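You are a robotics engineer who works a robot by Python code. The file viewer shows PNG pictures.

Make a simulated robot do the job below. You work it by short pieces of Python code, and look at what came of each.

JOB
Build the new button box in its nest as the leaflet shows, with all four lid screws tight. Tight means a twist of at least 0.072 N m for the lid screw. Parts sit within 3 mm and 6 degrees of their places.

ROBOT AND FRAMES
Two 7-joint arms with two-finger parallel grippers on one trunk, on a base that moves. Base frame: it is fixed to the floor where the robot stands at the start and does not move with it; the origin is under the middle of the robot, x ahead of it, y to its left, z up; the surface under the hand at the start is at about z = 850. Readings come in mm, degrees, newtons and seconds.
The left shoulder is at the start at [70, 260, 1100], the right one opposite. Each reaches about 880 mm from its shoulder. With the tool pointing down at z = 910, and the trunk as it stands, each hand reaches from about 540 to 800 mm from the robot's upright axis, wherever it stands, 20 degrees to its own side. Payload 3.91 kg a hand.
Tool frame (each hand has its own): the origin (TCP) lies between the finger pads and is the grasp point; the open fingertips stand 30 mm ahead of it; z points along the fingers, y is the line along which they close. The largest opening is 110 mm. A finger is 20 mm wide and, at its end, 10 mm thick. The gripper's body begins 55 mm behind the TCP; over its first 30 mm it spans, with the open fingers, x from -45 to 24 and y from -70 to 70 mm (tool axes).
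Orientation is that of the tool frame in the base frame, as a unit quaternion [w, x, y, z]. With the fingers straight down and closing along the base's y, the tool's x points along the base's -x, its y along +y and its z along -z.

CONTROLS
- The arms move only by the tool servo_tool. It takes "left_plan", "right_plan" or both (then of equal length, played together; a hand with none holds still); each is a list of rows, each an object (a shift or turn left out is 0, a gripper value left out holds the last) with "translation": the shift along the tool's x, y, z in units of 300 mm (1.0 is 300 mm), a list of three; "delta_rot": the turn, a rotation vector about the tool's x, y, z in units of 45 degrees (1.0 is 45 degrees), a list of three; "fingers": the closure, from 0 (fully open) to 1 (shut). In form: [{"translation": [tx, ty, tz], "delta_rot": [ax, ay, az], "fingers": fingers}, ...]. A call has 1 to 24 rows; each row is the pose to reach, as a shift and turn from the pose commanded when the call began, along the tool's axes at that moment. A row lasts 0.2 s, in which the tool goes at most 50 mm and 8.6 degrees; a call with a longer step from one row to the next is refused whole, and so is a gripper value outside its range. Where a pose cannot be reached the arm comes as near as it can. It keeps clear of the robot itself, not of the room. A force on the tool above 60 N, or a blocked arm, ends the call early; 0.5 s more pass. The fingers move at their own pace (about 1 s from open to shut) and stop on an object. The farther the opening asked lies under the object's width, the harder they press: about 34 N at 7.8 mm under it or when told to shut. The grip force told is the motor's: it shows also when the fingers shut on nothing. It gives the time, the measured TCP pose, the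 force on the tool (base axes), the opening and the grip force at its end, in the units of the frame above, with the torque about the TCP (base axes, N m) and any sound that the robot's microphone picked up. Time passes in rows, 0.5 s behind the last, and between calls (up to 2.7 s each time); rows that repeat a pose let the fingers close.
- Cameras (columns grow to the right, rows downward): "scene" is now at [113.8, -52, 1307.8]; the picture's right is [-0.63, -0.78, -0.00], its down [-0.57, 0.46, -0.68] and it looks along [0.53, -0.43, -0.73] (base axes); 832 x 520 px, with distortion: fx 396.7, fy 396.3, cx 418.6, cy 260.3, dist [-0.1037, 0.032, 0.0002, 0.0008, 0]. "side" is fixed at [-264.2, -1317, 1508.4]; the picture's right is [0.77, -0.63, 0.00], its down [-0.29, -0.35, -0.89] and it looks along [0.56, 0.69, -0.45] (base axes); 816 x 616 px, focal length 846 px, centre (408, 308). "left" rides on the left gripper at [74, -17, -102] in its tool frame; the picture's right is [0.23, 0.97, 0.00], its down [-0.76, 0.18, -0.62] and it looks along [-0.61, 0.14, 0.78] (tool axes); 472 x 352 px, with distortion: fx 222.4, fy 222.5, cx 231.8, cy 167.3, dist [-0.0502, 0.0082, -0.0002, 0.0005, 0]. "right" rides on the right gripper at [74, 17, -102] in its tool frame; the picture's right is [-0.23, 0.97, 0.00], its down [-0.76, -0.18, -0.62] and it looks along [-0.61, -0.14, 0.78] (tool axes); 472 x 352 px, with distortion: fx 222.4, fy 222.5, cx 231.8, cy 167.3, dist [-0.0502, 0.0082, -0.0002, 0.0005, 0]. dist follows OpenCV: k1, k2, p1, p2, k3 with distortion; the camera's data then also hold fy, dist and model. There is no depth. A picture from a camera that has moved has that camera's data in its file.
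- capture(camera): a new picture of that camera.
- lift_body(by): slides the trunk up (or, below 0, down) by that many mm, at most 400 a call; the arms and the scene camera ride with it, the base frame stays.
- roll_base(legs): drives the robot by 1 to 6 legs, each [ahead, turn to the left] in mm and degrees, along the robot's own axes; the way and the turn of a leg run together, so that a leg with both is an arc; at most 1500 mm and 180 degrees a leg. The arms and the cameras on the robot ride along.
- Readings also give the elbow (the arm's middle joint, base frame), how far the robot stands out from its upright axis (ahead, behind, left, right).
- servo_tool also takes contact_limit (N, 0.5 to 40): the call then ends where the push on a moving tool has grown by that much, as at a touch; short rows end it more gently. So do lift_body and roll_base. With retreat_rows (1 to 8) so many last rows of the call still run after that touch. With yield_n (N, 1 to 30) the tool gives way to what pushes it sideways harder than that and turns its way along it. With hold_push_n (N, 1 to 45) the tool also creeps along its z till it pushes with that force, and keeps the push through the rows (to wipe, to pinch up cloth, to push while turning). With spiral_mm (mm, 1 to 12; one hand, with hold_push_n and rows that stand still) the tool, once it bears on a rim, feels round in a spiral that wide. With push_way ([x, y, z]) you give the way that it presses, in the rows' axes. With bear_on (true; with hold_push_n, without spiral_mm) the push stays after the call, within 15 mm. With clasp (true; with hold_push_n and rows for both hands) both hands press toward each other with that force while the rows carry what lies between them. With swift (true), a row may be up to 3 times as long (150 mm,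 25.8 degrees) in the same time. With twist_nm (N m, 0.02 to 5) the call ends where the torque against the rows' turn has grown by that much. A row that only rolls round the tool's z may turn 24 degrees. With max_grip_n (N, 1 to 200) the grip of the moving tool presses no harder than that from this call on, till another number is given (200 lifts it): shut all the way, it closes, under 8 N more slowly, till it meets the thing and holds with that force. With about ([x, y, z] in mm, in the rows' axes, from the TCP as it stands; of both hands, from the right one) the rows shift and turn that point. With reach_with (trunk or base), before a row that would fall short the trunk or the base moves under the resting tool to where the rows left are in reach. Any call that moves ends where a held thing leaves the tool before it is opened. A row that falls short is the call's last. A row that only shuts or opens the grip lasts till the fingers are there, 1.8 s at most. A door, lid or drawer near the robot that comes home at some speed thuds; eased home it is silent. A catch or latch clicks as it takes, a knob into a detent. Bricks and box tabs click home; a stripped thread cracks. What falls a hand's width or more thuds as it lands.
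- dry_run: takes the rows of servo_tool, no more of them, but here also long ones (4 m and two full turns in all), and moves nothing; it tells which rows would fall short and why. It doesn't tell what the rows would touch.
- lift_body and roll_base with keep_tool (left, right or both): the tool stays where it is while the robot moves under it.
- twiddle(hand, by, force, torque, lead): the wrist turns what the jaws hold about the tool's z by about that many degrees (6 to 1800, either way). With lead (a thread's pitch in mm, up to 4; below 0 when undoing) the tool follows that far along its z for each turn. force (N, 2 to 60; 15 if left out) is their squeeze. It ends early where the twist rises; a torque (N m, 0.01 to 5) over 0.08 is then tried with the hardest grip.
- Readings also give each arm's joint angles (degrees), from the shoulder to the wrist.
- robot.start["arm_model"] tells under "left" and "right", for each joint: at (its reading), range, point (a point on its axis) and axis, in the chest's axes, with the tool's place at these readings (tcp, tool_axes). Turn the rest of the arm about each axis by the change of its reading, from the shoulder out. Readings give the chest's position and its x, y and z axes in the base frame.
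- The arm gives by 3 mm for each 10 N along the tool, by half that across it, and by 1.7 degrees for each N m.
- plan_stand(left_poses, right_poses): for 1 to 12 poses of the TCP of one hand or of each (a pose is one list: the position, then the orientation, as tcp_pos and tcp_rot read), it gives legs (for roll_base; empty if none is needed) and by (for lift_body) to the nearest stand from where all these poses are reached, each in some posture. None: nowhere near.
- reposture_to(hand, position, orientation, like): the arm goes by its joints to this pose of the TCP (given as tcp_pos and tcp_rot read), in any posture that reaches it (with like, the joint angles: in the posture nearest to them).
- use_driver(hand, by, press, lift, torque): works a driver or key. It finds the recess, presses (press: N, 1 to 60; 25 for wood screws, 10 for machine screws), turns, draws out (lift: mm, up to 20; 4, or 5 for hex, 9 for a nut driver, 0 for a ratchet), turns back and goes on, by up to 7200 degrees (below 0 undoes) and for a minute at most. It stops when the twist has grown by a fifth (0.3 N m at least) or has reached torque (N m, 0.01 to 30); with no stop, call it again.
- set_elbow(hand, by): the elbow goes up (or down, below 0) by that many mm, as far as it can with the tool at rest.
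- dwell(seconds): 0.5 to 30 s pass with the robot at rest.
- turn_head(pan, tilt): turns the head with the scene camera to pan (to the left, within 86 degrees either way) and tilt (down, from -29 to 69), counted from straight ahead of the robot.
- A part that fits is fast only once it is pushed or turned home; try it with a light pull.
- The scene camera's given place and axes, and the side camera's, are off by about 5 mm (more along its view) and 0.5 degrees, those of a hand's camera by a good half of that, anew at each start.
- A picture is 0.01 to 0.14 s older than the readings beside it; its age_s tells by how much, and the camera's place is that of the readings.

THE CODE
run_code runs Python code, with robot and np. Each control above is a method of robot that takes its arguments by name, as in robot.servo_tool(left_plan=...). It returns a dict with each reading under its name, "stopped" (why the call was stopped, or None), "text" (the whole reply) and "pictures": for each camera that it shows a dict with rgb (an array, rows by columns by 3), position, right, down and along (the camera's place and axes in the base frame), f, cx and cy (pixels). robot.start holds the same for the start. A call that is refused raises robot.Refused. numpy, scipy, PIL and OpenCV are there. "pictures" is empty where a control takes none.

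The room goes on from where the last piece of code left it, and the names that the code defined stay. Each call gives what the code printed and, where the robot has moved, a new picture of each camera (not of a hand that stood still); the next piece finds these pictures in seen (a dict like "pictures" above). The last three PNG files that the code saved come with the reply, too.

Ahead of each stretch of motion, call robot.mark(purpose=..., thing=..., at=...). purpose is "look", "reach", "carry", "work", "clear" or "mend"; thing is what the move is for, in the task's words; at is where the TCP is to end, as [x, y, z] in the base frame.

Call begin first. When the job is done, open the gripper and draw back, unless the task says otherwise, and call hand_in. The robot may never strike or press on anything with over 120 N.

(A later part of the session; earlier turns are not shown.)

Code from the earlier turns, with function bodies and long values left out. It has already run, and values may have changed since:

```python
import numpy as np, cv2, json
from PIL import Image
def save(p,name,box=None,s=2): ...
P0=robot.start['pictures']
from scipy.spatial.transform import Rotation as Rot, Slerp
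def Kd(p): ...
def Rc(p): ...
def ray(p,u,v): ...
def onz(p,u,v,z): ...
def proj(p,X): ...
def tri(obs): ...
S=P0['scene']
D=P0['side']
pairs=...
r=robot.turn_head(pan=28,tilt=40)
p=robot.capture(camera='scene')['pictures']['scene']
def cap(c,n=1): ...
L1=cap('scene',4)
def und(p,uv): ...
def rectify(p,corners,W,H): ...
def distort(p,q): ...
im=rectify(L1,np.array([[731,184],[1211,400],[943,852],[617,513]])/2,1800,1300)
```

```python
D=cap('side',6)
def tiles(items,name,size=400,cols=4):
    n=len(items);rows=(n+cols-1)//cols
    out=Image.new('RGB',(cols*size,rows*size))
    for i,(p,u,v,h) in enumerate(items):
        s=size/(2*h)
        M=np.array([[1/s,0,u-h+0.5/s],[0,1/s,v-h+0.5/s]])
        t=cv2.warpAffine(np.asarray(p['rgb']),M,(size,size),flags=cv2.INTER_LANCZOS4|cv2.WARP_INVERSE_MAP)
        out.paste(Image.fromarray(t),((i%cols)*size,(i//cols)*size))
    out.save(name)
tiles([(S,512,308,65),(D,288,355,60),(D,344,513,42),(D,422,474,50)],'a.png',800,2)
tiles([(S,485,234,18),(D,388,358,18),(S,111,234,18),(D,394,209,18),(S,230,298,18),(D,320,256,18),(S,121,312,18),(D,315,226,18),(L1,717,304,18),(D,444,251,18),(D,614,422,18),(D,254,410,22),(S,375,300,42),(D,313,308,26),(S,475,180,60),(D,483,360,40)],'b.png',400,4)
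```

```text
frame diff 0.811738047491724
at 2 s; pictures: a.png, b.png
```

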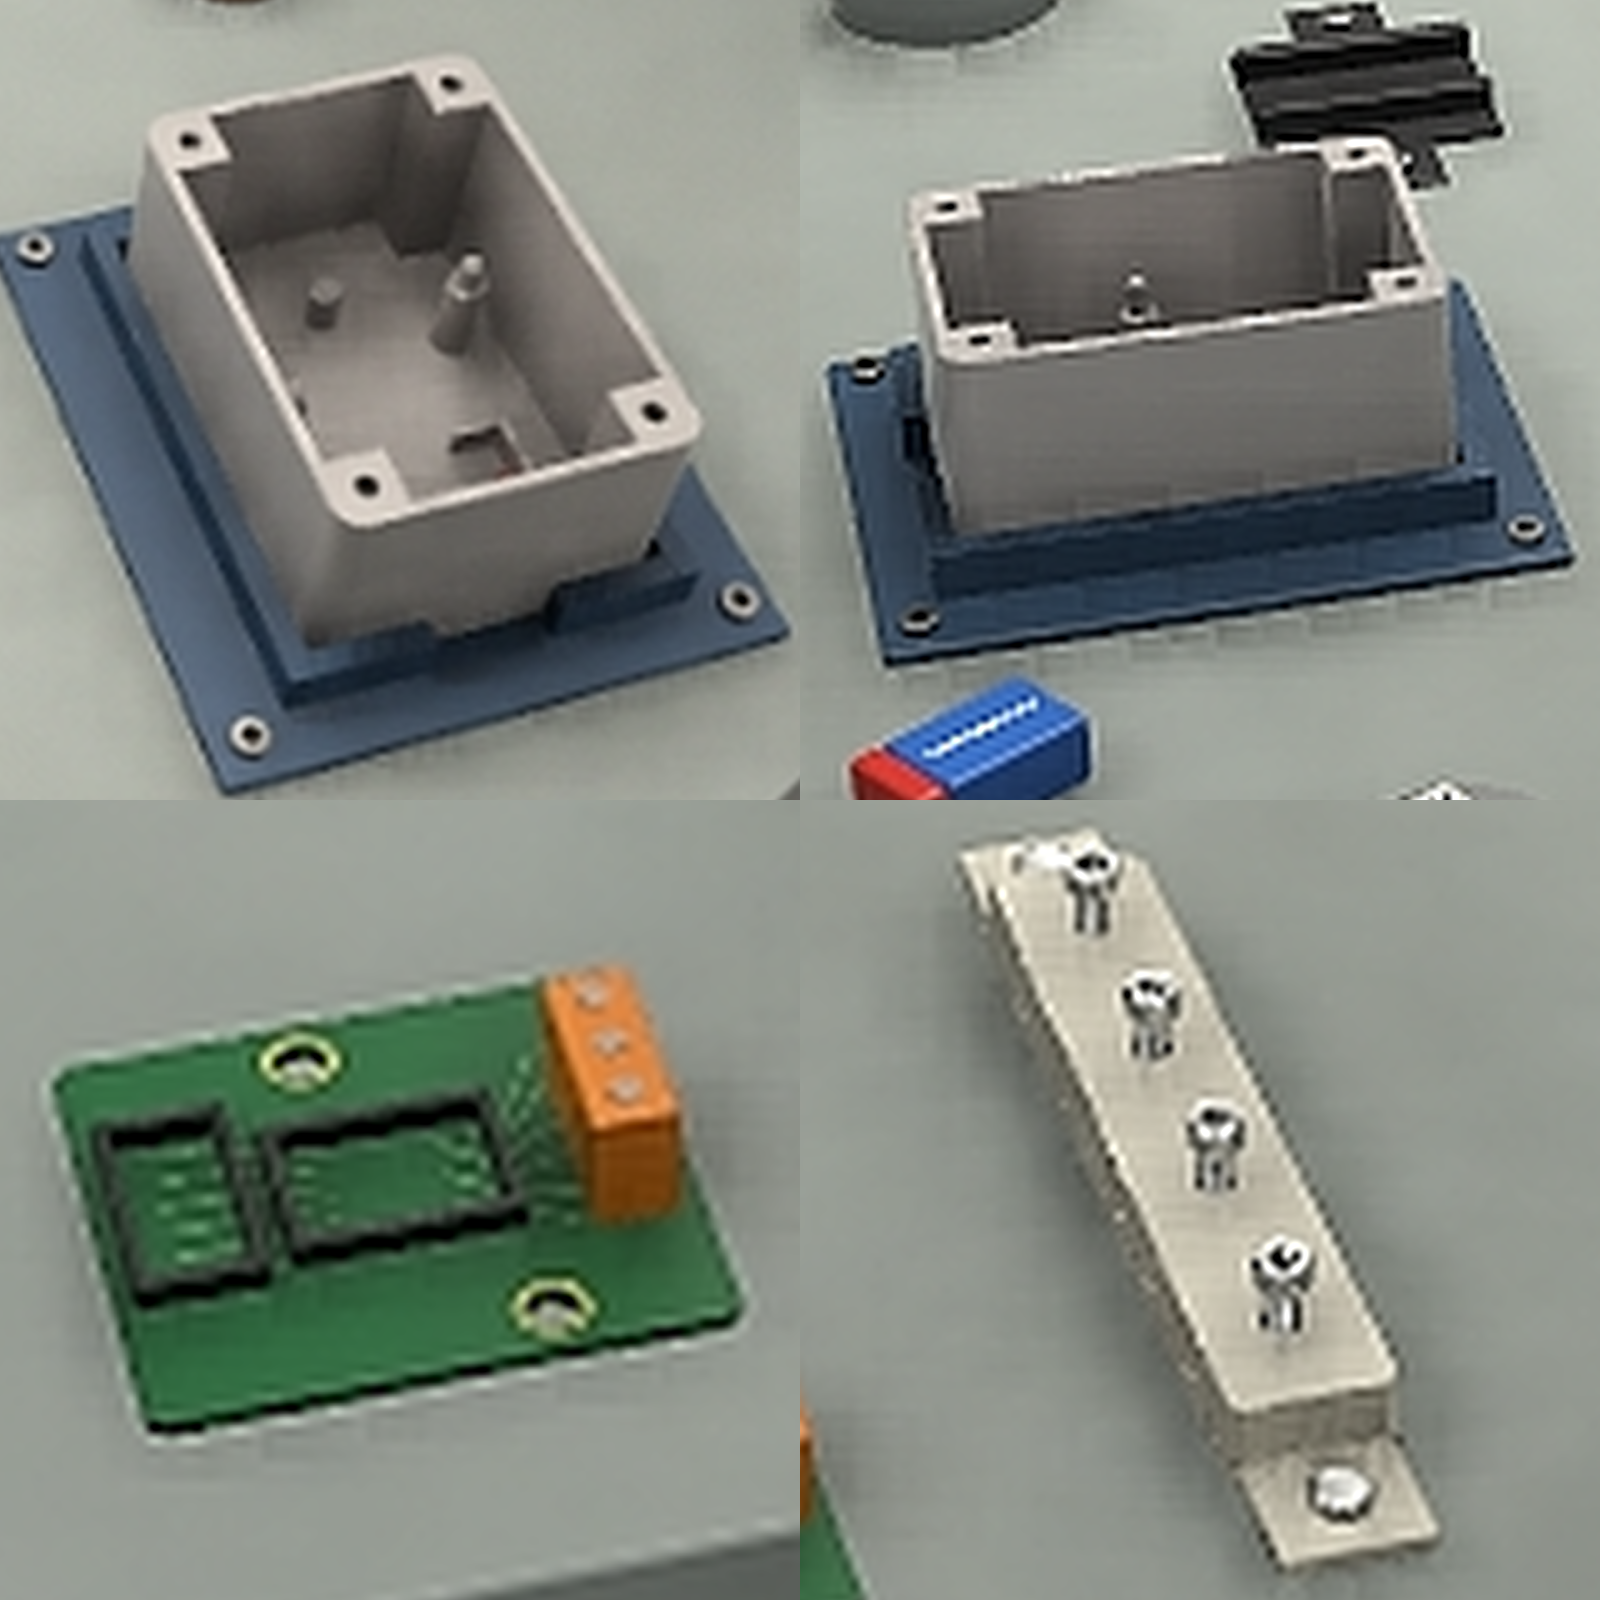

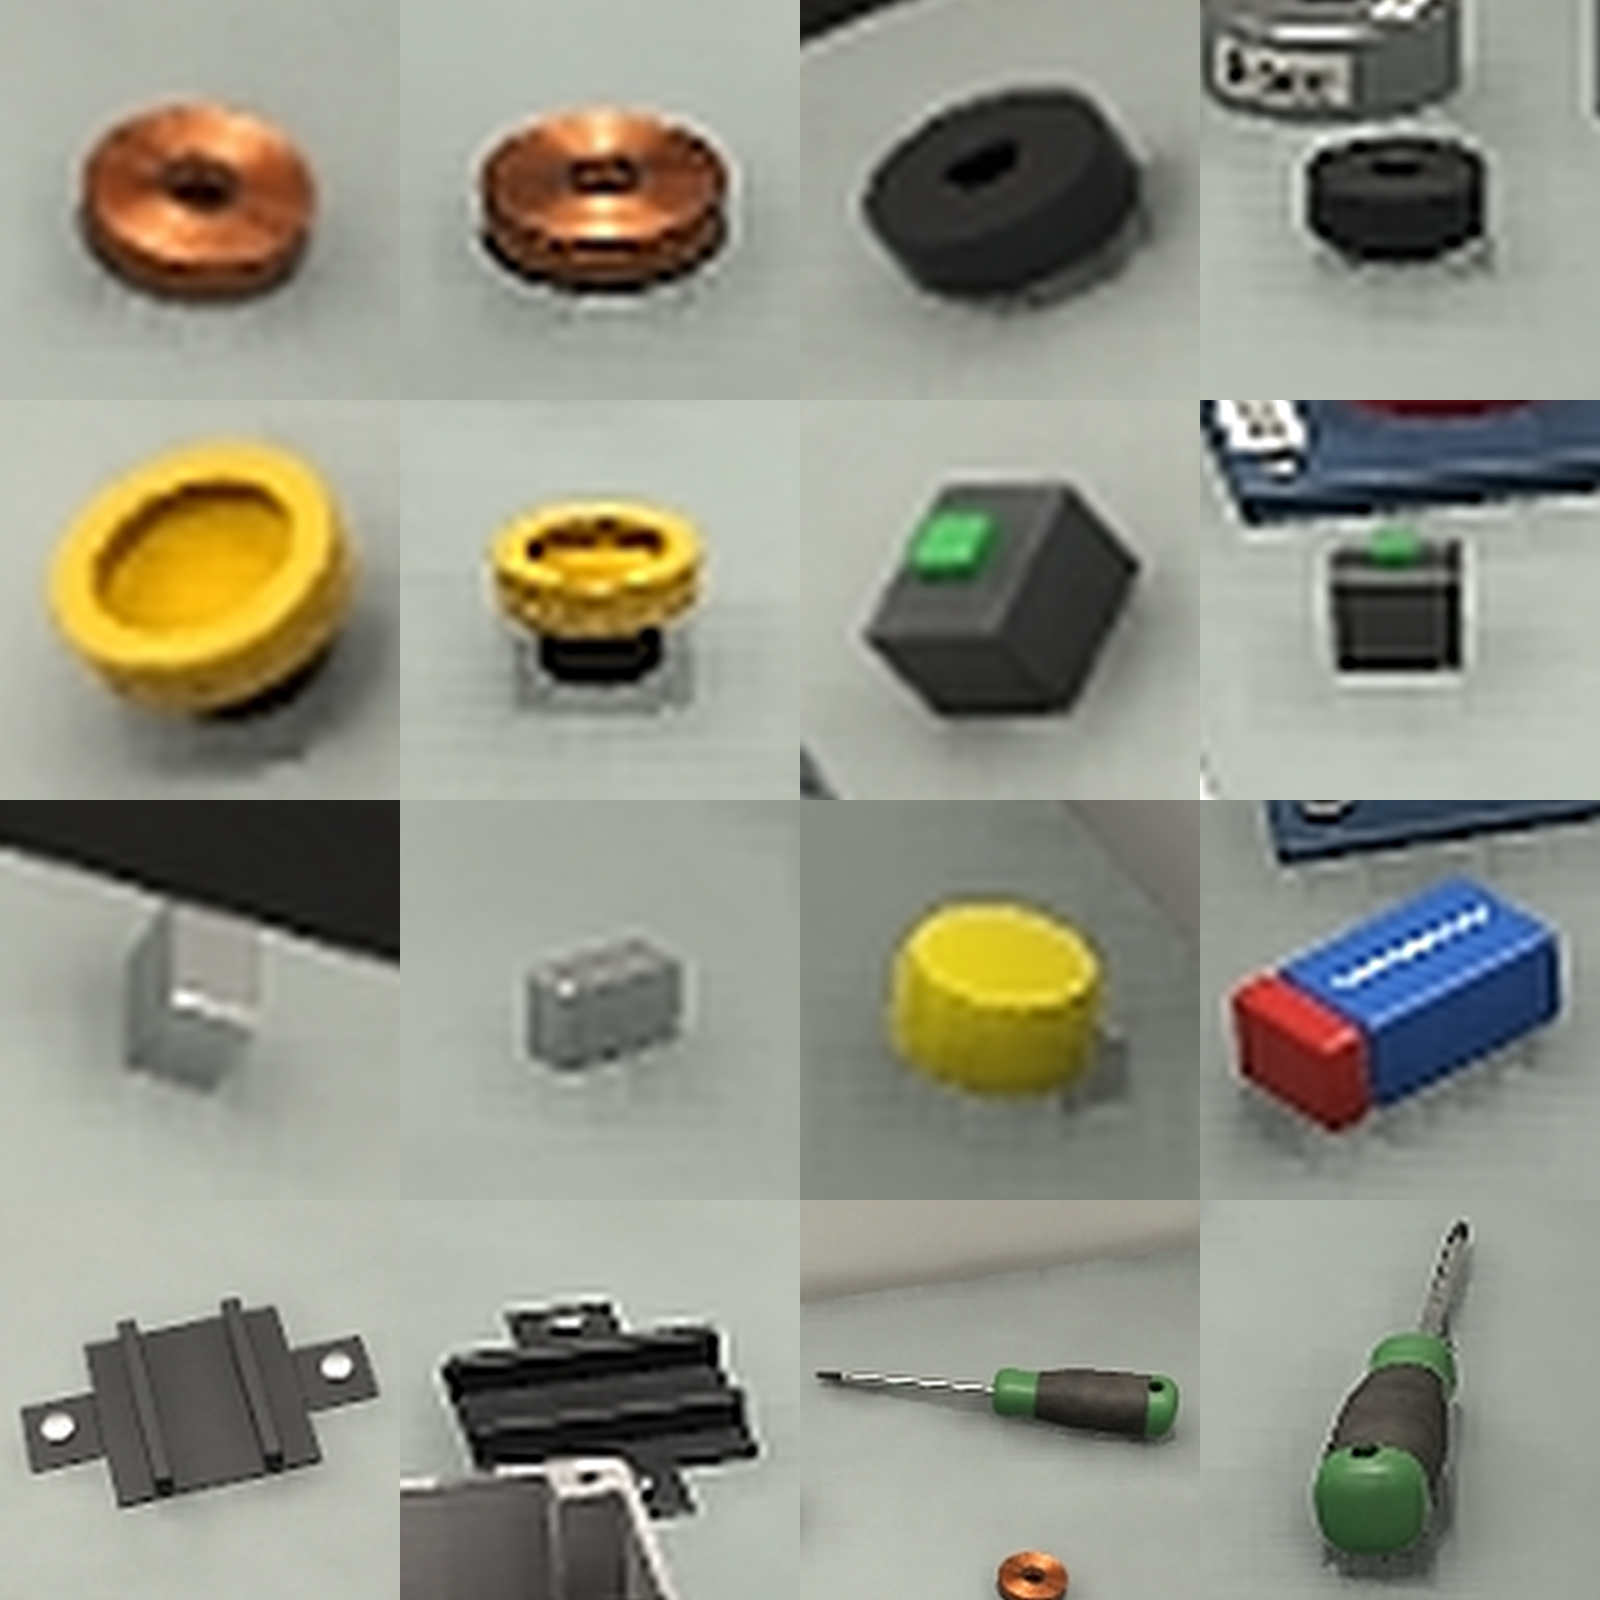

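```python
from scipy.optimize import least_squares
AM=robot.start['arm_model']
def fk(hand,q,full=False):
    m=AM[hand];R=np.eye(3);t=np.zeros(3);pts=[];axs=[]
    for i in range(7):
        a=np.array(m['axis'][i]);a=a/np.linalg.norm(a);p=np.array(m['point'][i])
        pts.append(R@p+t);axs.append(R@a)
        th=np.radians(q[i]-m['at'][i]);K=np.array([[0,-a[2],a[1]],[a[2],0,-a[0]],[-a[1],a[0],0]])
        Ri=np.eye(3)+np.sin(th)*K+(1-np.cos(th))*K@K
        t=R@(p-Ri@p)+t;R=R@Ri
    P=R@np.array(m['tcp'])+t;Rt=R@np.array(m['tool_axes']).T
    return (P,Rt,np.array(pts),np.array(axs)) if full else (P,Rt)
def ik(hand,P,R,q0,it=80,center=0.3):
    rg=np.array(AM[hand]['range']);mid=rg.mean(1);half=(rg[:,1]-rg[:,0])/2
    q=np.array(q0,float)
    for k in range(it):
        p,r,pts,axs=fk(hand,q,True)
        e=np.r_[(P-p)/300,Rot.from_matrix(R@r.T).as_rotvec()]
        J=np.r_[np.cross(axs,p-pts).T/300,axs.T]
        Ji=J.T@np.linalg.inv(J@J.T+1e-3*np.eye(6))
        x=(q-mid)/half; g=-x**5*np.array([1,1,1,1,1,1,.3])
        dq=Ji@e+(center if k<it-10 else 0)*(np.eye(7)-Ji@J)@g
        dq*=min(1,0.3/max(np.abs(dq).max(),1e-9))
        q=np.clip(q+np.degrees(dq),rg[:,0],rg[:,1])
    p,r=fk(hand,q)
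    return q,np.linalg.norm(P-p),np.degrees(Rot.from_matrix(R@r.T).magnitude()),np.min(np.minimum(q-rg[:,0],rg[:,1]-q)[:6])
def Rz(a): return Rot.from_euler('z',a,degrees=True).as_matrix()
RD=np.diag([-1.,1,-1])
def down(yaw): return Rz(yaw)@RD
BA=-23.4
nv=Rz(BA)[:,0];tv=Rz(BA)[:,1]
def B(n,t,z=0): return nv*n+tv*t+np.array([0,0,z])
def toB(X): X=np.array(X); return np.array([X@nv,X@tv,X[...,2]]).T
print('base top',[onz(D,110,590,z) for z in (200,300,400)], [onz(D,228,590,z) for z in (200,300,400)])
print('legs',toB(onz(L1,379,481,0)),toB(onz(L1,246,283,0)))
print('leaflet',toB(tri([(L1,731/2,184/2),(D,486/2,143/2)])[0]),toB(tri([(L1,1211/2,400/2),(D,538/2,234/2)])[0]))
q0={'left':robot.start['left_joint angles'],'right':robot.start['right_joint angles']}
for dz in (-215,-300,-400,-500):
  for lat in (-150,0,200,330):
    s=''
    for x in (250,300,350,400,500,600,650,700):
        q,e,a,m=ik('right',np.array([70+x,-260+lat,dz]),down(0),q0['right'],it=60)
        s+=f' {m:5.0f}' if e<1 and a<.5 else '     -'
    print(dz,lat,s)
```

```text
base top [array([ 78.7 ,  75.29, 200.  ]), array([ 52.49, -31.12, 300.  ]), array([  26.29, -137.54,  400.  ])] [array([267.34, -78.79, 200.  ]), array([ 226.72, -173.42,  300.  ]), array([ 186.09, -268.06,  400.  ])]
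legs [302.91 541.81   0.  ] [ 307.78 1707.26    0.  ]
leaflet [ 453.69  669.43 1118.27] [ 454.37  232.18 1119.22]
-215 -150      2    11    16    12     3     -     -     -
-215 0      -     -     -     -     -     -     -     -
-215 200      -     -     -     -     -     -     -     -
-215 330      -     -     -     -     -     -     -     -
-300 -150      6    14    12     8     -     -     -     -
-300 0      -     -     -     -     -     -     -     -
-300 200      -     -     -     -     -     -     -     -
-300 330      -     -     -     -     -     -     -     -
-400 -150      -     -     -     -     -     -     -     -
-400 0      -     -     -     -     -     -     -     -
-400 200      -     -     -     -     -     -     -     -
-400 330      -     -     -     -     -     -     -     -
-500 -150      -     -     -     -     -     -     -     -
-500 0      -     -     -     -     -     -     -     -
-500 200      -     -     -     -     -     -     -     -
-500 330      -     -     -     -     -     -     -     -
at 2 s; pictures: none, as the robot has not moved
```

```python
import time
def fkb(hand,Q):
    m=AM[hand];N=len(Q);R=np.tile(np.eye(3),(N,1,1));t=np.zeros((N,3));pts=[];axs=[]
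    for i in range(7):
        a=np.array(m['axis'][i]);a=a/np.linalg.norm(a);p=np.array(m['point'][i])
        pts.append(R@p+t);axs.append(R@a)
        th=np.radians(Q[:,i]-m['at'][i])[:,None,None];K=np.array([[0,-a[2],a[1]],[a[2],0,-a[0]],[-a[1],a[0],0]])
        Ri=np.eye(3)+np.sin(th)*K+(1-np.cos(th))*(K@K)
        t=np.einsum('nij,nj->ni',R,p-Ri@p)+t;R=R@Ri
    return R@np.array(m['tcp'])+t,R@np.array(m['tool_axes']).T,np.stack(pts,1),np.stack(axs,1)
def ikb(hand,P,R,Q,it=60,center=0.15):
    rg=np.array(AM[hand]['range']);mid=rg.mean(1);half=(rg[:,1]-rg[:,0])/2
    Q=np.array(Q,float)
    for k in range(it):
        p,r,pts,axs=fkb(hand,Q)
        e=np.c_[(P-p)/300,Rot.from_matrix(R@r.transpose(0,2,1)).as_rotvec()]
        J=np.concatenate([np.cross(axs,p[:,None]-pts)/300,axs],2).transpose(0,2,1)
        Jt=J.transpose(0,2,1);Ji=Jt@np.linalg.inv(J@Jt+1e-3*np.eye(6))
        x=(Q-mid)/half;g=-x**5*np.array([1,1,1,1,1,1,.3])
        dq=np.einsum('nij,nj->ni',Ji,e)+(center if k<it-8 else 0)*np.einsum('nij,nj->ni',np.eye(7)-Ji@J,g)
        dq*=np.minimum(1,0.4/np.maximum(np.abs(dq).max(1),1e-9))[:,None]
        Q=np.clip(Q+np.degrees(dq),rg[:,0],rg[:,1])
    p,r,pts,_=fkb(hand,Q)
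    ok=(np.linalg.norm(P-p,axis=1)<1)&(np.degrees(Rot.from_matrix(R@r.transpose(0,2,1)).magnitude())<.5)
    return Q,ok,np.minimum(Q-rg[:,0],rg[:,1]-Q)[:,:6].min(1),pts
rng=np.random.default_rng(0)
def ikall(hand,P,R,n=60):
    rg=np.array(AM[hand]['range'])
    Q,ok,m,pts=ikb(hand,np.array(P,float),R,rng.uniform(rg[:,0],rg[:,1],(n,7)))
    i=np.where(ok)[0];i=i[np.argsort(-m[i])];out=[]
    for j in i:
        if all(np.abs(Q[j]-o[0]).max()>35 for o in out): out.append((Q[j],m[j],pts[j,3]))
    return out
t0=time.time()
for dz in (-100,-215,-300,-400,-500):
  for lat in (-150,0,200,330):
    s=''
    for x in (200,250,300,350,400,500,600,650,700):
        o=ikall('right',[70+x,-260+lat,dz],down(0),40)
        s+=f' {o[0][1]:3.0f}({o[0][2][2]:4.0f})' if o else '         -'
    print(f'{dz:5d}{lat:5d}',s)
print(time.time()-t0)
```

```text
-100 -150          -   4( 266)  13( 238)  13( 237)   9( 231)  14( 199)   2( 145)   7(  44)         -
 -100    0          -         -         -         -  11( 202)  10( 192)   8( 155)   4(  56)         -
 -100  200    2( 267)  10( 246)  19( 237)  21( 233)  22( 231)  13( 191)         -   8(  40)         -
 -100  330   12( 252)  13( 239)  14( 237)  13( 228)  11( 220)   2( 164)         -         -         -
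 -215 -150          -   2( 206)  11( 188)  16( 177)  12( 172)  13( 117)  11(  71)  15( -35)         -
 -215    0          -         -   3( 126)         -  13( 118)  12( 108)  10(  81)  13( -31)         -
 -215  200          -   7( 158)  16( 148)  23( 151)  22( 143)  13( 107)   9(  65)   9( -33)         -
 -215  330    5( 156)   8( 151)  10( 147)  11( 140)  11( 135)   5(  84)         -         -         -
 -300 -150          -   6( 137)  14( 133)  12(  93)  10(  32)  13(  46)  11(   3)  21( -98)         -
 -300    0          -         -         -         -  14(  46)  13(  39)  11(  15)  19( -98)         -
 -300  200    3(  72)  11(  74)  20(  70)  21(  71)         -  13(  34)  11( -88)   8( -80)         -
 -300  330    2(  64)   6(  64)   9(  65)  10(  61)  10(  61)   4(  11)         -         -         -
 -400 -150    9( -37)  16( -45)  15( -48)  16( -42)  14( -49)  14( -43)  27(-170)         -         -
 -400    0    0( -67)         -         -  15( -47)  16( -44)  15( -47)  18(-203)  24(-163)         -
 -400  200   14( -51)  17( -42)         -  20( -27)         -  13( -57)  12(-150)         -         -
 -400  330    2( -52)   6( -45)   8( -39)   9( -35)   5(   1)   0(-197)         -         -         -
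 -500 -150   25(-131)  20(-139)  27(-109)  21(-127)  22(-121)  22(-288)   8(-170)         -         -
 -500    0   18(-163)  17(-157)  17(-148)  18(-140)  20(-130)  17(-140)  27(-220)         -         -
 -500  200   16(-155)  17(-146)   7(-375)  14(-153)  14(-151)  15(-263)         -         -         -
 -500  330    8(-371)   9(-364)  11(-353)  10(-154)   9(-171)   2(-211)         -         -         -
5.295902490615845
at 2 s; pictures: none, as the robot has not moved
```

```python
np.set_printoptions(precision=1)
for dz in (-215,-350,-480):
  for x,lat in ((300,200),(330,-150),(450,100),(620,-70)):
    print(dz,x,lat)
    for q,m,e in ikall('right',[70+x,-260+lat,dz],down(0),300)[:5]: print('    ',q.round(),round(m),e.round())
for h in ('left','right'):
    P,R=fk(h,q0[h]);print(h,q0[h])
    for q,m,e in ikall(h,P,R,300)[:5]: print('    ',q.round(),round(m),e.round())
def quat(R):
    x,y,z,w=Rot.from_matrix(R).as_quat();return [float(w),float(x),float(y),float(z)]
def Rq(q): return Rot.from_quat([q[1],q[2],q[3],q[0]]).as_matrix()
def pose(P,R): return [float(v) for v in P]+quat(R)
Rp=[pose(B(*a),down(BA)) for a in [(402,-207,890),(349,-329,885),(555,-236,885),(417,-561,885),(523,-561,900),(801,-484,885),(402,-207,1120)]]
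Lp=[pose(B(*a),down(BA)) for a in [(402,-207,900),(762,126,885),(545,325,885),(637,97,885),(526,163,890)]]
print(robot.plan_stand(left_poses=Lp,right_poses=Rp)['text'])
```

```text
-215 300 200
     [ 113.    6. -107.  128.  -65.   10. -150.] 16 [ 422. -273.  142.]
-215 330 -150
     [-39. 130.  23. 127. -55.  11. 152.] 17 [ 249. -544.  177.]
     [126.  -9. 128. 127.  45.  11. 159.] 14 [ 388. -228.  205.]
     [ 121.   63. -120.  127.  -80.    9.  151.] 4 [ 245. -585.   86.]
-215 450 100
     [ 111.   20. -114.  103.  -69.   16.  171.] 15 [ 415. -364.  120.]
-215 620 -70
     [ 103.   -0.  132.   39.   72.   41. -130.] 12 [ 443. -281.   67.]
     [ 103.   13. -134.   37.  -74.   40.  115.] 10 [ 439. -321.   64.]
     [ 87.  -1.   3.   3.  84. -87. -84.] 0 [ 449. -257.   11.]
     [ 87.  14.  -2.   3. -84. -87.  71.] 0 [ 439. -348.   11.]
-350 300 200
     [ 100.    1. -123.  120.  -56.   -7. -155.] 24 [ 446. -238.   49.]
-350 330 -150
     [102.  -8. 129. 120.  52.  -6. 164.] 15 [ 443. -233.   63.]
     [  91.   63. -111.  119.  -72.   -9.  144.] 12 [ 265. -585.   -8.]
     [-61. 134.  18. 121. -38.  -5. 149.] 5 [ 320. -527.  103.]
-350 450 100
     [  92.   20. -112.   96.  -69.   -0.  165.] 15 [ 436. -362.    1.]
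-350 620 -70
     [ 63.  11.  10.  29. -64. -95.  50.] 20 [ 413. -334. -143.]
     [ 63.   1.  -4.  29.  64. -94. -63.] 20 [ 422. -264. -143.]
     [  88.   10. -132.   27.  -65.   36.  115.] 15 [ 445. -306.  -36.]
     [  87.    3.  132.   26.   66.   36. -128.] 15 [ 446. -301.  -37.]
     [  53.    5.   -4.   50.   25. -105.  -26.] 10 [ 390. -292. -202.]
-480 300 200
     [  76.    4. -119.  103.  -63.  -21. -172.] 21 [ 433. -261. -109.]
     [   4.   -2.  -34.  107.    1. -112.   33.] 3 [ 122. -228. -375.]
     [  13.    6.  -54.  106.   37. -113.   18.] 2 [ 172. -272. -365.]
-480 330 -150
     [  65.   59. -101.  103.  -61.  -19.  131.] 23 [ 269. -568.  -99.]
     [  89.   50. -143.  105.  -38.  -13.  140.] 4 [ 329. -536.  -28.]
     [   5.    1.   27.  107.   -4. -111.  -23.] 4 [ 131. -279. -374.]
     [   2.   12.    8.  106.   31. -113.  -38.] 2 [ 115. -342. -368.]
-480 450 100
     [  73.   18. -106.   79.  -66.  -12.  151.] 18 [ 421. -348. -115.]
     [  19.   -5.  -10.   87.   -4. -106.   15.] 9 [ 221. -223. -346.]
     [  21.   -0.  -25.   85.   31. -107.   -7.] 8 [ 235. -247. -342.]
     [  20.  -10.    4.   84.  -39. -108.   37.] 7 [ 228. -196. -339.]
-480 620 -70
     [ 56.   5.   4.  21.   1. -76.  -7.] 19 [ 398. -296. -187.]
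left [142.4, -3.3, -85.0, 103.1, -74.2, 50.6, -153.6]
     [ 149.   -3.  -94.  105.  -60.   54. -149.] 20 [264. 213. 323.]
right [-0.4, 146.7, 1.9, 96.1, -82.0, 56.3, 101.6]
     [155.  -2. 103.  99.  62.  62. 164.] 15 [ 235. -280.  341.]
     [168.   2. 125. 103.  24.  67. 147.] 2 [ 166. -297.  366.]
     [ -1. 146.   3.  96. -84.  56. 101.] 0 [ 104. -471.  314.]
legs: None
by: None
at 2 s; pictures: scene, side
```

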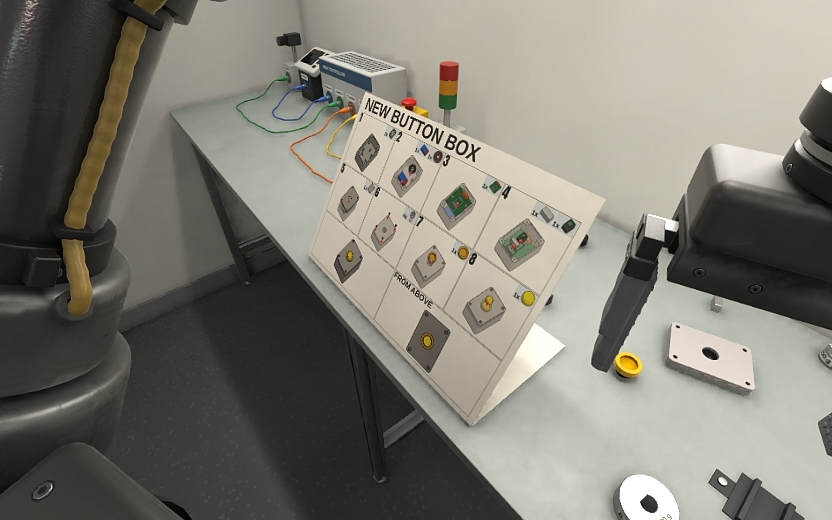

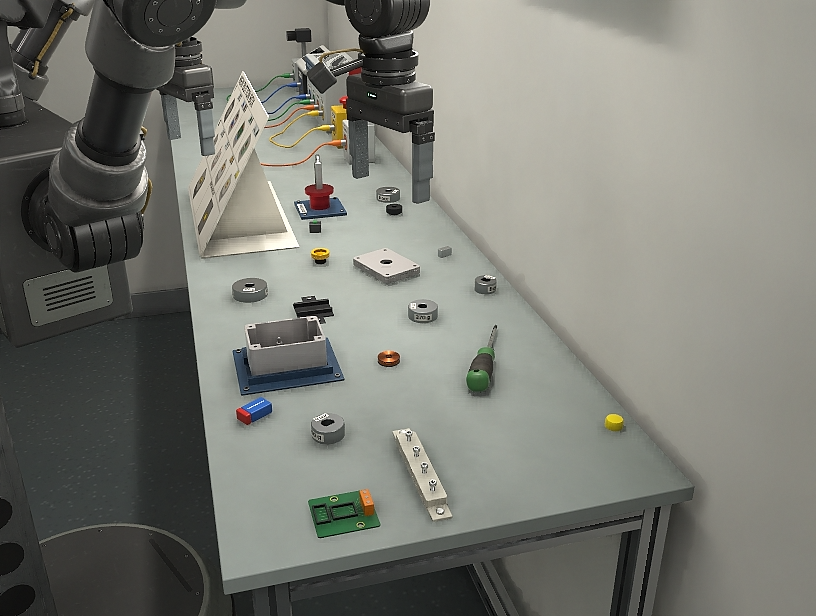

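```python
np.set_printoptions(precision=1)
def tp(u,v,h,x,y,size=400):
    s=size/(2*h);return u-h+(x%size+.5)/s, v-h+(y%size+.5)/s
ZT=855.
# switch
for nm,(p,u,v,h),pts,z in [
 ('switch top S',(S,121,312,18),[(864,633),(997,640),(1073,487),(948,487)],872),
 ('switch bot S',(S,121,312,18),[(943,717),(1070,717),(1140,567)],855),
 ('switch green S',(S,121,312,18),[(952,538)],874),
 ('batt top D',(D,254,410,22),[(1232,985),(1340,1040),(1560,925),(1462,875)],871),
 ('batt bot D',(D,254,410,22),[(1240,1075),(1340,1135),(1560,1015)],855),
 ('relay top D',(D,444,251,18),[(527,968),(568,992),(682,962),(640,938)],868),
 ('relay bot D',(D,444,251,18),[(530,1050),(570,1072),(682,1038)],855),
 ('coil D',(D,388,358,18),[(480,180),(728,180),(604,178)],863),
 ('cap D',(D,614,422,18),[(895,950),(1098,962),(996,953)],867),
 ('bezel D',(D,320,256,18),[(492,550),(705,550),(598,550)],874),
 ('driver S',(S,475,180,60),[(815,1376),(995,1390),(1180,1408)],862),
 ]:
    X=np.array([toB(onz(p,*tp(u,v,h,*a),z)) for a in pts]);d=np.diff(X,axis=0)
    print(nm,X[:,:2].round(1).tolist(),'len',np.linalg.norm(d,axis=1),'ang',np.degrees(np.arctan2(d[:,1],d[:,0])))
for nm,(p,u,v,h),pts,z in [
 ('pcb',(D,344,513,42),[(45,1068),(145,1428),(752,1312)],856.6),
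 ('pcb holes',(D,344,513,42),[(299,1062),(554,1306)],856.6),
 ('pcb term',(D,344,513,42),[(543,977),(590,1130),(682,1116),(625,965)],870),
 ('pcb relay sock',(D,344,513,42),[(92,1122),(138,1288),(272,1266),(222,1100)],860),
 ('pcb sw sock',(D,344,513,42),[(250,1125),(292,1247),(530,1205),(485,1087)],860),
 ('screws',(D,422,474,50),[(1092,862),(1152,988),(1216,1117),(1283,1256)],879),
 ]:
    X=np.array([toB(onz(p,*tp(u,v,h,*a,800),z)) for a in pts]);d=np.diff(X,axis=0)
    print(nm,X[:,:2].round(1).tolist(),'len',np.linalg.norm(d,axis=1),'ang',np.degrees(np.arctan2(d[:,1],d[:,0])))
X=np.array([toB(onz(L1,a/2-.25,b/2-.25,869)) for a,b in [(1355,653),(1490,700),(1495,766),(1350,713)]]);d=np.diff(X,axis=0)
print('lid',X,np.linalg.norm(d,axis=1),np.degrees(np.arctan2(d[:,1],d[:,0])))
for uv in [(131,322),(15,345)]:
    o,r=ray(D,*uv);print('trunk',o+r*(-180-o[1])/r[1])
print('wall/back edge',toB(onz(S,300,167,855)),toB(onz(D,692,486,855)),toB(onz(D,450,222,855)))
print('leaflet foot',toB(onz(L1,1129/2,692/2,856)),toB(onz(L1,943/2,852/2,856)))
```

```text
switch top S [[531.7, 335.0], [525.9, 317.1], [549.5, 312.5], [554.0, 329.5]] len [18.8 24.1 17.6] ang [-107.9  -11.    75.1]
switch bot S [[530.2, 334.1], [525.8, 317.0], [549.2, 312.6]] len [17.7 23.8] ang [-104.5  -10.6]
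switch green S [[543.0, 325.4]] len [] ang []
batt top D [[318.1, -328.0], [331.9, -347.0], [367.2, -325.1], [354.7, -307.2]] len [23.5 41.5 21.8] ang [-53.9  31.9 124.9]
batt bot D [[317.8, -328.0], [330.5, -347.8], [366.0, -325.0]] len [23.5 42.2] ang [-57.4  32.7]
relay top D [[751.3, 135.3], [754.9, 123.1], [778.3, 130.5], [774.6, 142.9]] len [12.7 24.5 12.9] ang [-73.5  17.5 106.5]
relay bot D [[750.2, 129.3], [753.9, 118.2], [777.5, 127.1]] len [11.8 25.2] ang [-71.3  20.7]
coil D [[539.3, -230.7], [571.9, -240.0], [555.7, -234.8]] len [33.9 17. ] ang [-15.8 162.3]
cap D [[790.5, -478.5], [812.8, -487.5], [801.9, -482.4]] len [24. 12.] ang [-21.9 155. ]
bezel D [[508.1, 172.2], [543.3, 162.2], [525.6, 167.3]] len [36.6 18.4] ang [-15.8 164.2]
driver S [[746.4, -179.0], [705.4, -275.2], [661.6, -371.5]] len [104.6 105.8] ang [-113.1 -114.4]
pcb [[380.9, -522.8], [381.2, -589.7], [454.2, -589.7]] len [66.9 73. ] ang [-89.8  -0. ]
pcb holes [[411.4, -530.3], [431.8, -582.3]] len [55.9] ang [-68.6]
pcb term [[440.7, -538.8], [439.8, -568.2], [451.0, -568.7], [451.0, -539.3]] len [29.4 11.2 29.4] ang [-91.8  -2.7  90.1]
pcb relay sock [[384.2, -538.5], [384.2, -569.6], [400.2, -570.1], [400.2, -538.8]] len [31.1 16.1 31.3] ang [-90.   -1.9  90.1]
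pcb sw sock [[402.6, -544.3], [403.2, -567.4], [432.2, -567.9], [431.7, -545.2]] len [23.1 29.  22.7] ang [-88.6  -0.9  91.3]
screws [[524.9, -454.9], [524.7, -489.8], [524.9, -523.6], [524.7, -558.0]] len [34.9 33.8 34.4] ang [-90.4 -89.7 -90.2]
lid [[644.1 137.1 869. ]
 [678.7  49.5 869. ]
 [620.1  26.8 869. ]
 [585.2 113.9 869. ]] [94.3 62.9 93.9] [ -68.4 -158.8  111.8]
trunk [ 125.8 -180.   913.9]
trunk [ -38.9 -180.   932.8]
wall/back edge [845.1  46.1 855. ] [ 832.8 -623.7  855. ] [830.2 294.7 855. ]
leaflet foot [488.8 231.9 856. ] [297.6 230.3 856. ]
at 2 s; pictures: none, as the robot has not moved
```

```python
def leafd(X):
    # X in bench coords (...,3): distance to leaflet sheet
    a=np.array([298.,855]);b=np.array([454.,1119]);d=b-a
    s=np.clip(((X[...,0]-a[0])*d[0]+(X[...,2]-a[1])*d[1])/(d@d),0,1)
    t=np.clip(X[...,1],231,670)
    return np.sqrt((X[...,0]-a[0]-s*d[0])**2+(X[...,2]-a[1]-s*d[1])**2+(X[...,1]-t)**2)
def armpts(pts):
    s=np.linspace(0,1,8)[None,:,None]
    return np.concatenate([pts[:,i,None]*(1-s)+pts[:,j,None]*s for i,j in ((1,3),(3,4),(4,5),(5,6))],1)
def fam(Q,hand):
    f=np.full(len(Q),'?')
    f[(Q[:,2]<-60)&(Q[:,1]<90)]='A';f[(Q[:,2]>60)&(Q[:,1]<90)]='a';f[(Q[:,1]>=90)]='B';f[(Q[:,5]<-65)&(Q[:,1]<90)]='C'
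    return f
def evalstand(hand,st,Pb,Rb,n=50,center=.15):
    Rs=Rz(st[2]);o=np.array([st[0],st[1],st[3]])
    rg=np.array(AM[hand]['range'])
    Q,ok,m,pts=ikb(hand,Rs.T@(np.array(Pb)-o),Rs.T@Rb,rng.uniform(rg[:,0],rg[:,1],(n,7)),it=45,center=center)
    c=leafd(armpts(pts)@Rs.T+o).min(1)
    return Q[ok],m[ok],c[ok],fam(Q[ok],hand)
def summ(hand,st,Pb,Rb,n=60):
    Q,m,c,f=evalstand(hand,st,Pb,Rb,n);s=''
    for k in 'AaBC':
        i=np.where(f==k)[0]
        if len(i): j=i[np.argmax(m[i])];s+=f'{k}{m[j]:.0f}/{min(c[j],199):.0f} '
    return s
for lean in (0,15):
  Rb=Rot.from_euler('y',lean,degrees=True).as_matrix()@down(169)
  for st in [(0,0,23),(0,0,0),(60,-160,0),(60,-160,25),(90,0,0),(60,-200,45)]:
    print(lean,st,' | '.join(f'{z}: '+summ('left',st+(z,),(540,324,888),Rb).ljust(24) for z in (1100,1250,1400)))
```

```text
0 (0, 0, 23) 1100: A19/43                   | 1250: A22/61 C3/5              | 1400: A5/54 a5/50 C17/2       
0 (0, 0, 0) 1100: A13/56 a3/63 B0/61       | 1250: A17/75 a3/82             | 1400: A25/83 a6/88 C15/8      
0 (60, -160, 0) 1100: A4/47 a23/65 B16/62      | 1250: A15/67 a22/84 B1/79      | 1400: A29/83 a23/91 C15/8     
0 (60, -160, 25) 1100: A14/45 a3/46             | 1250: A16/60 a3/65 C2/10       | 1400: A22/68 a16/63 C28/3     
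0 (90, 0, 0) 1100: A11/66 a0/74 B6/74       | 1250: A16/89 a1/89             | 1400: A30/93 a3/93 C10/11     
0 (60, -200, 45) 1100: C6/10                    | 1250:                          | 1400:                         
15 (0, 0, 23) 1100:                          | 1250: C8/0                     | 1400:                         
15 (0, 0, 0) 1100: A13/72 a8/77             | 1250: A15/96 a9/103            | 1400: A19/106 a15/108 C7/13   
15 (60, -160, 0) 1100: A1/64 a23/97 B6/83       | 1250: A9/93 a24/121            | 1400: A17/110 a23/124 C7/1    
15 (60, -160, 25) 1100: a1/32                    | 1250: a4/49 C10/17             | 1400:                         
15 (90, 0, 0) 1100: A9/85 a2/107 B1/100      | 1250: A15/116 a6/132           | 1400: A19/128 a5/141          
15 (60, -200, 45) 1100:                          | 1250:                          | 1400:
at 2 s; pictures: none, as the robot has not moved
```

```python
keys=[('right','batt',(343,-327,888),-57),('right','box',(402,-207,890),-90),('right','boxhi',(402,-207,1000),-90),('right','drv',(402,-207,1110),180),('right','coil',(555,-236,888),-90),('right','pcb',(446,-554,890),-90),('right','scr1',(525,-455,900),-90),('right','scr4',(525,-558,900),-90),('right','cap',(802,-483,888),-90),('right','handle',(695,-300,890),66),
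('left','box',(402,-207,910),90),('left','boxhi',(402,-207,1000),90),('left','relay',(765,130,888),109),('left','switch',(540,324,888),169),('left','lid',(632,82,888),112),('left','bezel',(526,165,895),112),('left','handle',(700,-285,890),66)]
for st in [(60,-160,0),(20,-160,0),(60,-240,0),(70,-100,0)]:
    print(st)
    for h,nm,P,y in keys:
        print('   ',h[0],nm.ljust(7),' | '.join(f'{z}: '+summ(h,st+(z,),P,down(y),50).replace('/199','').ljust(22) for z in (1130,1220,1310,1400)))
```

```text
| 1310: A17 a0 C16             | 1400: A12 a6 C21            
    l box     1130: A13                    | 1220: A11                    | 1310: A11                    | 1400: A13 C7                
    l boxhi   1130: A16                    | 1220: A12                    | 1310: A10                    | 1400: A11                   
    l relay   1130: A4/122 a6/125 C9/148   | 1220: A3/144 a4/135 C20/146  | 1310: C25/97                 | 1400:                       
    l switch  1130: A6/52 a22/69 B16/67    | 1220: A16/67 a22/81 B6/78    | 1310: A26/80 a23/87          | 1400: A31/84 a24/91 C15/7   
    l lid     1130: A15/98                 | 1220: A17/121                | 1310: A22/141 C3/141         | 1400: A28/165 a0 C20/108    
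    l bezel   1130: A12/69 a1/92 B5/87     | 1220: A15/80 a1/97 B1/97     | 1310: A19/88 a1/101          | 1400: A28/95 a2/102 C10/84  
    l handle  1130:                        | 1220:                        | 1310:                        | 1400:                       
(20, -160, 0)
    r batt    1130:                        | 1220: A4                     | 1310: A15                    | 1400: A20 C9                
    r box     1130: A21                    | 1220: A21                    | 1310: A20                    | 1400: A18 C9                
    r boxhi   1130: A21                    | 1220: A20                    | 1310: A22                    | 1400: A20                   
    r drv     1130: A24                    | 1220: A22                    | 1310: A20                    | 1400: A23                   
    r coil    1130: A17                    | 1220: A20                    | 1310: A21 C3                 | 1400: A25 C13               
    r pcb     1130: A8 a9 B13              | 1220: A12 a10 B6             | 1310: A19 a10                | 1400: A32 a11 C8            
    r scr1    1130: A13 B0                 | 1220: A16                    | 1310: A25                    | 1400: A26 C10               
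    r scr4    1130: A11 a13 B8             | 1220: A13 a10 B3             | 1310: A21 a12                | 1400: A27 a12 C12           
    r cap     1130:                        | 1220:                        | 1310:                        | 1400:                       
    r handle  1130: A15 a3                 | 1220: A17 a6 C6              | 1310: A4 a6 C20              | 1400:                       
    l box     1130: A14                    | 1220: A13                    | 1310: A12                    | 1400: A13 C9                
    l boxhi   1130: A17                    | 1220: A14                    | 1310: A12                    | 1400: A13                   
    l relay   1130: C17/136                | 1220: C12/115                | 1310:                        | 1400:                       
    l switch  1130: A8/51 a23/65 B12/62    | 1220: A13/61 a23/77 B2/71    | 1310: A25/76 a21/86 C3/7     | 1400: A31/81 a24/89 C20/12  
    l lid     1130: A14/94                 | 1220: A19/120                | 1310: A23/141 a1 C7/141      | 1400: A28/163 a6 C27/97     
    l bezel   1130: A12/68 a1/89 B2/84     | 1220: A16/78 a3/95           | 1310: A19/83 a1/100          | 1400: A28/92 a3/101 C12/77  
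    l handle  1130:                        | 1220:                        | 1310:                        | 1400:                       
(60, -240, 0)
    r batt    1130:                        | 1220: A5                     | 1310: A15                    | 1400: A20 C9                
    r box     1130: A14                    | 1220: A12                    | 1310: A13                    | 1400: A14 C10               
    r boxhi   1130: A18                    | 1220: A14                    | 1310: A12                    | 1400: A12                   
    r drv     1130: A22                    | 1220: A19                    | 1310: A15                    | 1400: A12                   
    r coil    1130: A20                    | 1220: A19                    | 1310: A17 C2                 | 1400: A17 C10               
    r pcb     1130: A8 B7                  | 1220: A13 a0 B2              | 1310: A16 a2                 | 1400: A29 a0 C8             
    r scr1    1130: A18                    | 1220: A17                    | 1310: A25                    | 1400: A22 C8                
    r scr4    1130: A12 B5                 | 1220: A15 a0 B1              | 1310: A19 a0                 | 1400: A25 a1 C8             
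    r cap     1130: C17                    | 1220: C20                    | 1310:                        | 1400:                       
    r handle  1130: A13                    | 1220: A17 C2                 | 1310: A12 a1 C14             | 1400: C12                   
    l box     1130: A15                    | 1220: A19                    | 1310: A18                    | 1400: A20 C5                
    l boxhi   1130: A16                    | 1220: A15                    | 1310: A19                    | 1400: A17                   
    l relay   1130: C8/113                 | 1220: C22/186                | 1310: C23/152                | 1400:                       
    l switch  1130: A4/48 a26/66 B18/63    | 1220: A17/64 a25/76 B7/74    | 1310: A21/72 a24/83 C4/9     | 1400: A29/80 a24/88 C22/34  
    l lid     1130: A14/99 a8              | 1220: A16/115 a6             | 1310: A19/133 a5 C3/177      | 1400: A29/171 a9 C20        
    l bezel   1130: A8/65 a10/92 B12/90    | 1220: A14/75 a11/97 B5/97    | 1310: A19/81 a13/100         | 1400: A27/90 a12/102 C11/94 
    l handle  1130: C1                     | 1220: C2                     | 1310: C0                     | 1400:                       
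(70, -100, 0)
    r batt    1130:                        | 1220:                        | 1310: A5                     | 1400: A21 C11               
    r box     1130: A4                     | 1220: A10                    | 1310: A19                    | 1400: A18 C8                
    r boxhi   1130: A5                     | 1220: A4                     | 1310: A9                     | 1400: A18                   
    r drv     1130: A13                    | 1220: A6                     | 1310: A4                     | 1400: A7                    
    r coil    1130: A18                    | 1220: A21                    | 1310: A22                    | 1400: A23 C12               
    r pcb     1130: A1 a17 B17             | 1220: A9 a22 B15             | 1310: A24 a20                | 1400: A32 a20 C8            
    r scr1    1130: A10 a6 B8              | 1220: A15 a5 B4              | 1310: A23 a4                 | 1400: A26 a6 C8             
    r scr4    1130: A6 a19 B19             | 1220: A11 a19 B10            | 1310: A22 a19                | 1400: A30 a19 C10           
    r cap     1130: C17                    | 1220: C18                    | 1310:                        | 1400:                       
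    r handle  1130: A14                    | 1220: A15                    | 1310: A21 a0 C9              | 1400: A24 a8 C27            
    l box     1130: A4                     | 1220: A2                     | 1310: A2                     | 1400: A4 C9                 
    l boxhi   1130: A7                     | 1220: A4                     | 1310: A2                     | 1400: A2                    
    l relay   1130: A14/87 a13/117 C2/123  | 1220: A14/116 a16/120 C13/107  | 1310: C25/63                 | 1400:                       
    l switch  1130: A10/59 a13/74 B13/71   | 1220: A13/69 a16/83 B5/81    | 1310: A21/80 a15/89          | 1400: A29/87 a14/93 C12/8   
    l lid     1130: A15/94                 | 1220: A17/119                | 1310: A19/140 C2/115         | 1400: A24/151 C18/131       
    l bezel   1130: A14/75                 | 1220: A17/89                 | 1310: A19/95                 | 1400: A25/99 C9/61          
    l handle  1130:                        | 1220:                        | 1310:                        | 1400:
at 2 s; pictures: none, as the robot has not moved
```

```python
o1,r1=ray(L1,301,30);o2,r2=ray(D,328,30)
s=np.linalg.solve(np.c_[r1[:2],-r2[:2]],(o2-o1)[:2]);print('wall corner',toB(o1+s[0]*r1))
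def lean(yaw,a,toward):
    # tool down with yaw, wrist leaning by a degrees toward heading 'toward'
    return Rot.from_rotvec(np.radians(a)*Rz(toward)[:,1]).as_matrix()@down(yaw)
K2=[('right','batt',(343,-327,888),down(-147)),('right','batthi',(343,-327,980),down(-147)),('right','box',(375,-207,890),down(-90)),('right','boxhi',(375,-207,1000),down(-90)),('right','drv',(355,-176,1110),down(180)),('right','drv2',(355,-238,1110),down(180)),('right','coil',(555,-236,888),down(-90)),('right','pcb',(446,-554,890),down(-90)),('right','scr1',(525,-455,900),down(-90)),('right','scr4',(525,-558,900),down(-90)),
('left','box',(380,-207,910),down(90)),('left','boxhi',(380,-207,1000),down(90)),('left','relay',(765,130,888),down(199)),('left','switch',(540,324,888),down(169)),('left','lid',(632,82,888),down(112)),('left','bezel',(526,165,895),down(112)),('left','handle',(700,-285,890),down(-114))]
seedsA=np.array([[100,5,-115,110,-60,0,j] for j in (-120,0,120)]+[[85,15,-125,45,-65,20,j] for j in (-120,0,120)]+[[65,55,-100,100,-60,-15,j] for j in (-100,100)],float)
def scoreA(sts,hand,Pb,Rb):
    Rs=Rot.from_euler('z',sts[:,2:3],degrees=True).as_matrix();o=sts[:,[0,1,3]];k=len(seedsA)
    P=np.einsum('nji,nj->ni',Rs,np.array(Pb)-o);R=Rs.transpose(0,2,1)@Rb
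    Q,ok,m,pts=ikb(hand,np.repeat(P,k,0),np.repeat(R,k,0),np.tile(seedsA,(len(sts),1)),it=35)
    c=leafd(np.einsum('nij,nkj->nki',np.repeat(Rs,k,0),armpts(pts))+np.repeat(o,k,0)[:,None]).min(1)
    m=np.where(ok&(fam(Q,hand)=='A'),m,-1).reshape(-1,k);j=m.argmax(1)
    return m.max(1),c.reshape(-1,k)[np.arange(len(sts)),j]
sts=np.array([(n,t,h,z) for n in (0,30,60) for t in (-60,-100,-140,-180) for h in (-10,-17,-24,-31) for z in (1240,1290,1340)],float)
res=[scoreA(sts,h,P,R) for h,nm,P,R in K2]
M=np.array([r[0] for r in res]).T;C=np.array([r[1] for r in res]).T
print([k[0][0]+k[1] for k in K2])
for i in np.argsort(-M.min(1))[:14]: print(sts[i],M[i].round().astype(int),C[i].min().round())
print()
for i in np.argsort(-M[:,:-1].min(1))[:8]: print(sts[i],M[i].round().astype(int),C[i].min().round())
```

```text
wall corner [ 876.4 1855.6 1028.5]
['rbatt', 'rbatthi', 'rbox', 'rboxhi', 'rdrv', 'rdrv2', 'rcoil', 'rpcb', 'rscr1', 'rscr4', 'lbox', 'lboxhi', 'lrelay', 'lswitch', 'llid', 'lbezel', 'lhandle']
[  60. -140.  -17. 1240.] [12  5 11 13 13 15 12 17 19 19 19 13 17 12 16 12  9] 67.0
[  60. -180.  -17. 1290.] [17 11  6  6  5 14  6 19 20 21 17  9 20 24 20 18 16] 78.0
[  60. -140.  -17. 1290.] [17  8 12 12 11 14 11 20 20 21 18 16 20 23 20 17  3] 80.0
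[  30. -180.  -17. 1240.] [19 14  6  8  8 17  3 18 19 19 15 10 16 13 17 12 13] 64.0
[  60. -180.  -17. 1340.] [16 16  7  5  3 12  4 22 22 23 16 13 24 33 25 26 11] 86.0
[  60. -180.  -10. 1240.] [ 9  2 11 13 13 13 16 16 18 17 18 12 17 13 18 13  3] 65.0
[  30. -180.  -17. 1290.] [18 17  7  7  6 15  1 20 20 21 18 12 20 23 21 18  2] 75.0
[   0.  -60.  -10. 1240.] [16  9 19 19 18 13 19 17 19 19  9 10 -1 15 20 17 -1] 72.0
[   0.  -60.  -24. 1340.] [20 19 17 17 15 21 -1 26 24  4 19 20 25 31 25 23 -1] 90.0
[   0.  -60.  -31. 1240.] [20 21 10 11 11 19 -1 22 14 -1 20 21 16 -1 15 10 -1] 74.0
[   0.  -60.  -31. 1290.] [20 20 10 10 10 18 -1 24 11 -1 19 20 20 -1 20 18 -1] 87.0
[   0.  -60.  -31. 1340.] [20 20 10 10  9 17 -1 24 -1 -1 19 20 25 37 25 26 -1] 90.0
[   0.  -60.  -17. 1290.] [19 18 18 20 22 20 14 22 22 23 16 16  6 20 22 18 -1] 80.0
[   0.  -60.  -10. 1290.] [18 12 18 19 17 12 20 21 21 22  8  9 -1 20 22 20 -1] 79.0

[   0.  -60.  -17. 1240.] [18 16 19 21 23 21 15 19 20 20 16 17 16 13 19 15 -1] 72.0
[  30.  -60.  -17. 1340.] [19 17 17 19 18 14 17 25 24 26 14 13 25 28 24 22 -1] 91.0
[  30. -100.  -17. 1290.] [18 13 17 18 17 16 14 21 21 22 18 18 20 21 21 18 -1] 80.0
[  30.  -60.  -17. 1290.] [18 12 18 20 18 13 18 21 21 22 13 14 20 20 21 18 -1] 84.0
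[  60.  -60.  -24. 1290.] [18 13 17 18 18 13 12 22 22 23 17 17 20 24 19 16 -1] 90.0
[  30. -100.  -17. 1340.] [18 18 16 18 15 16 12 24 23 25 18 18 25 29 25 23 -1] 88.0
[  60.  -60.  -24. 1340.] [18 18 16 18 15 14 11 25 24 26 17 16 24 34 24 22 -1] 92.0
[   0. -100.  -17. 1240.] [19 16 18 20 19 22 10 19 20 20 20 21 18 13 18 14 -1] 68.0
at 2 s; pictures: none, as the robot has not moved
```

```python
def arcs(legs,s):
    x,y,h=s
    for d,a in legs:
        c=d*np.sinc(a/360);x+=c*np.cos(np.radians(h+a/2));y+=c*np.sin(np.radians(h+a/2));h+=a
    return np.array([x,y,h])
legs=[[0,-92],[88,47]]
print(arcs(legs,(0,0,23.4)))
last=dict(r)
def upd(r):
    global last
    last.update({k:v for k,v in r.items() if k!='pictures'});return r
def show(r,hands=('left','right')):
    print('t',r['t'],'stopped:',r['stopped'],'chest',r.get('chest position'))
    for h in hands:
        if h+'_tcp_pos' not in r: continue
        R=Rz(-BA)@Rq(r[h+'_tcp_rot'])
        print(' ',h,toB(r[h+'_tcp_pos']),'rpy',Rot.from_matrix(R@RD).as_euler('xyz',degrees=True).round(2).tolist(),'F',toB(r[h+'_contact_force']),'T',r[h+'_torque'],'w',r[h+'_gripper_width'],'gf',r[h+'_finger_force'],'q',np.round(r[h+'_joint angles']).astype(int).tolist())
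    known=set(robot.start.keys())
    for k in r:
        if k not in known: print('  ',k,':',r[k])
robot.mark(purpose="reach",thing="button box parts",at=[float(v) for v in B(343,-327,1000)])
r=upd(robot.lift_body(by=190));show(r)
r=upd(robot.roll_base(legs=legs));show(r)
print(r['robot x, y, heading'],r['stands out'])
robot.mark(purpose="look",thing="button box in its nest",at=r['right_tcp_pos'])
r=upd(robot.turn_head(pan=0,tilt=62))
S2=cap('scene',3);save(S2,'a.png')
```

```text
[ 60.4 -60.6 -21.6]
Traceback (most recent call last):
  File "code13", line 9, in <module>
    last=dict(r)
TypeError: cannot convert dictionary update sequence element #0 to a sequence
at 2 s; pictures: none, as the robot has not moved
```

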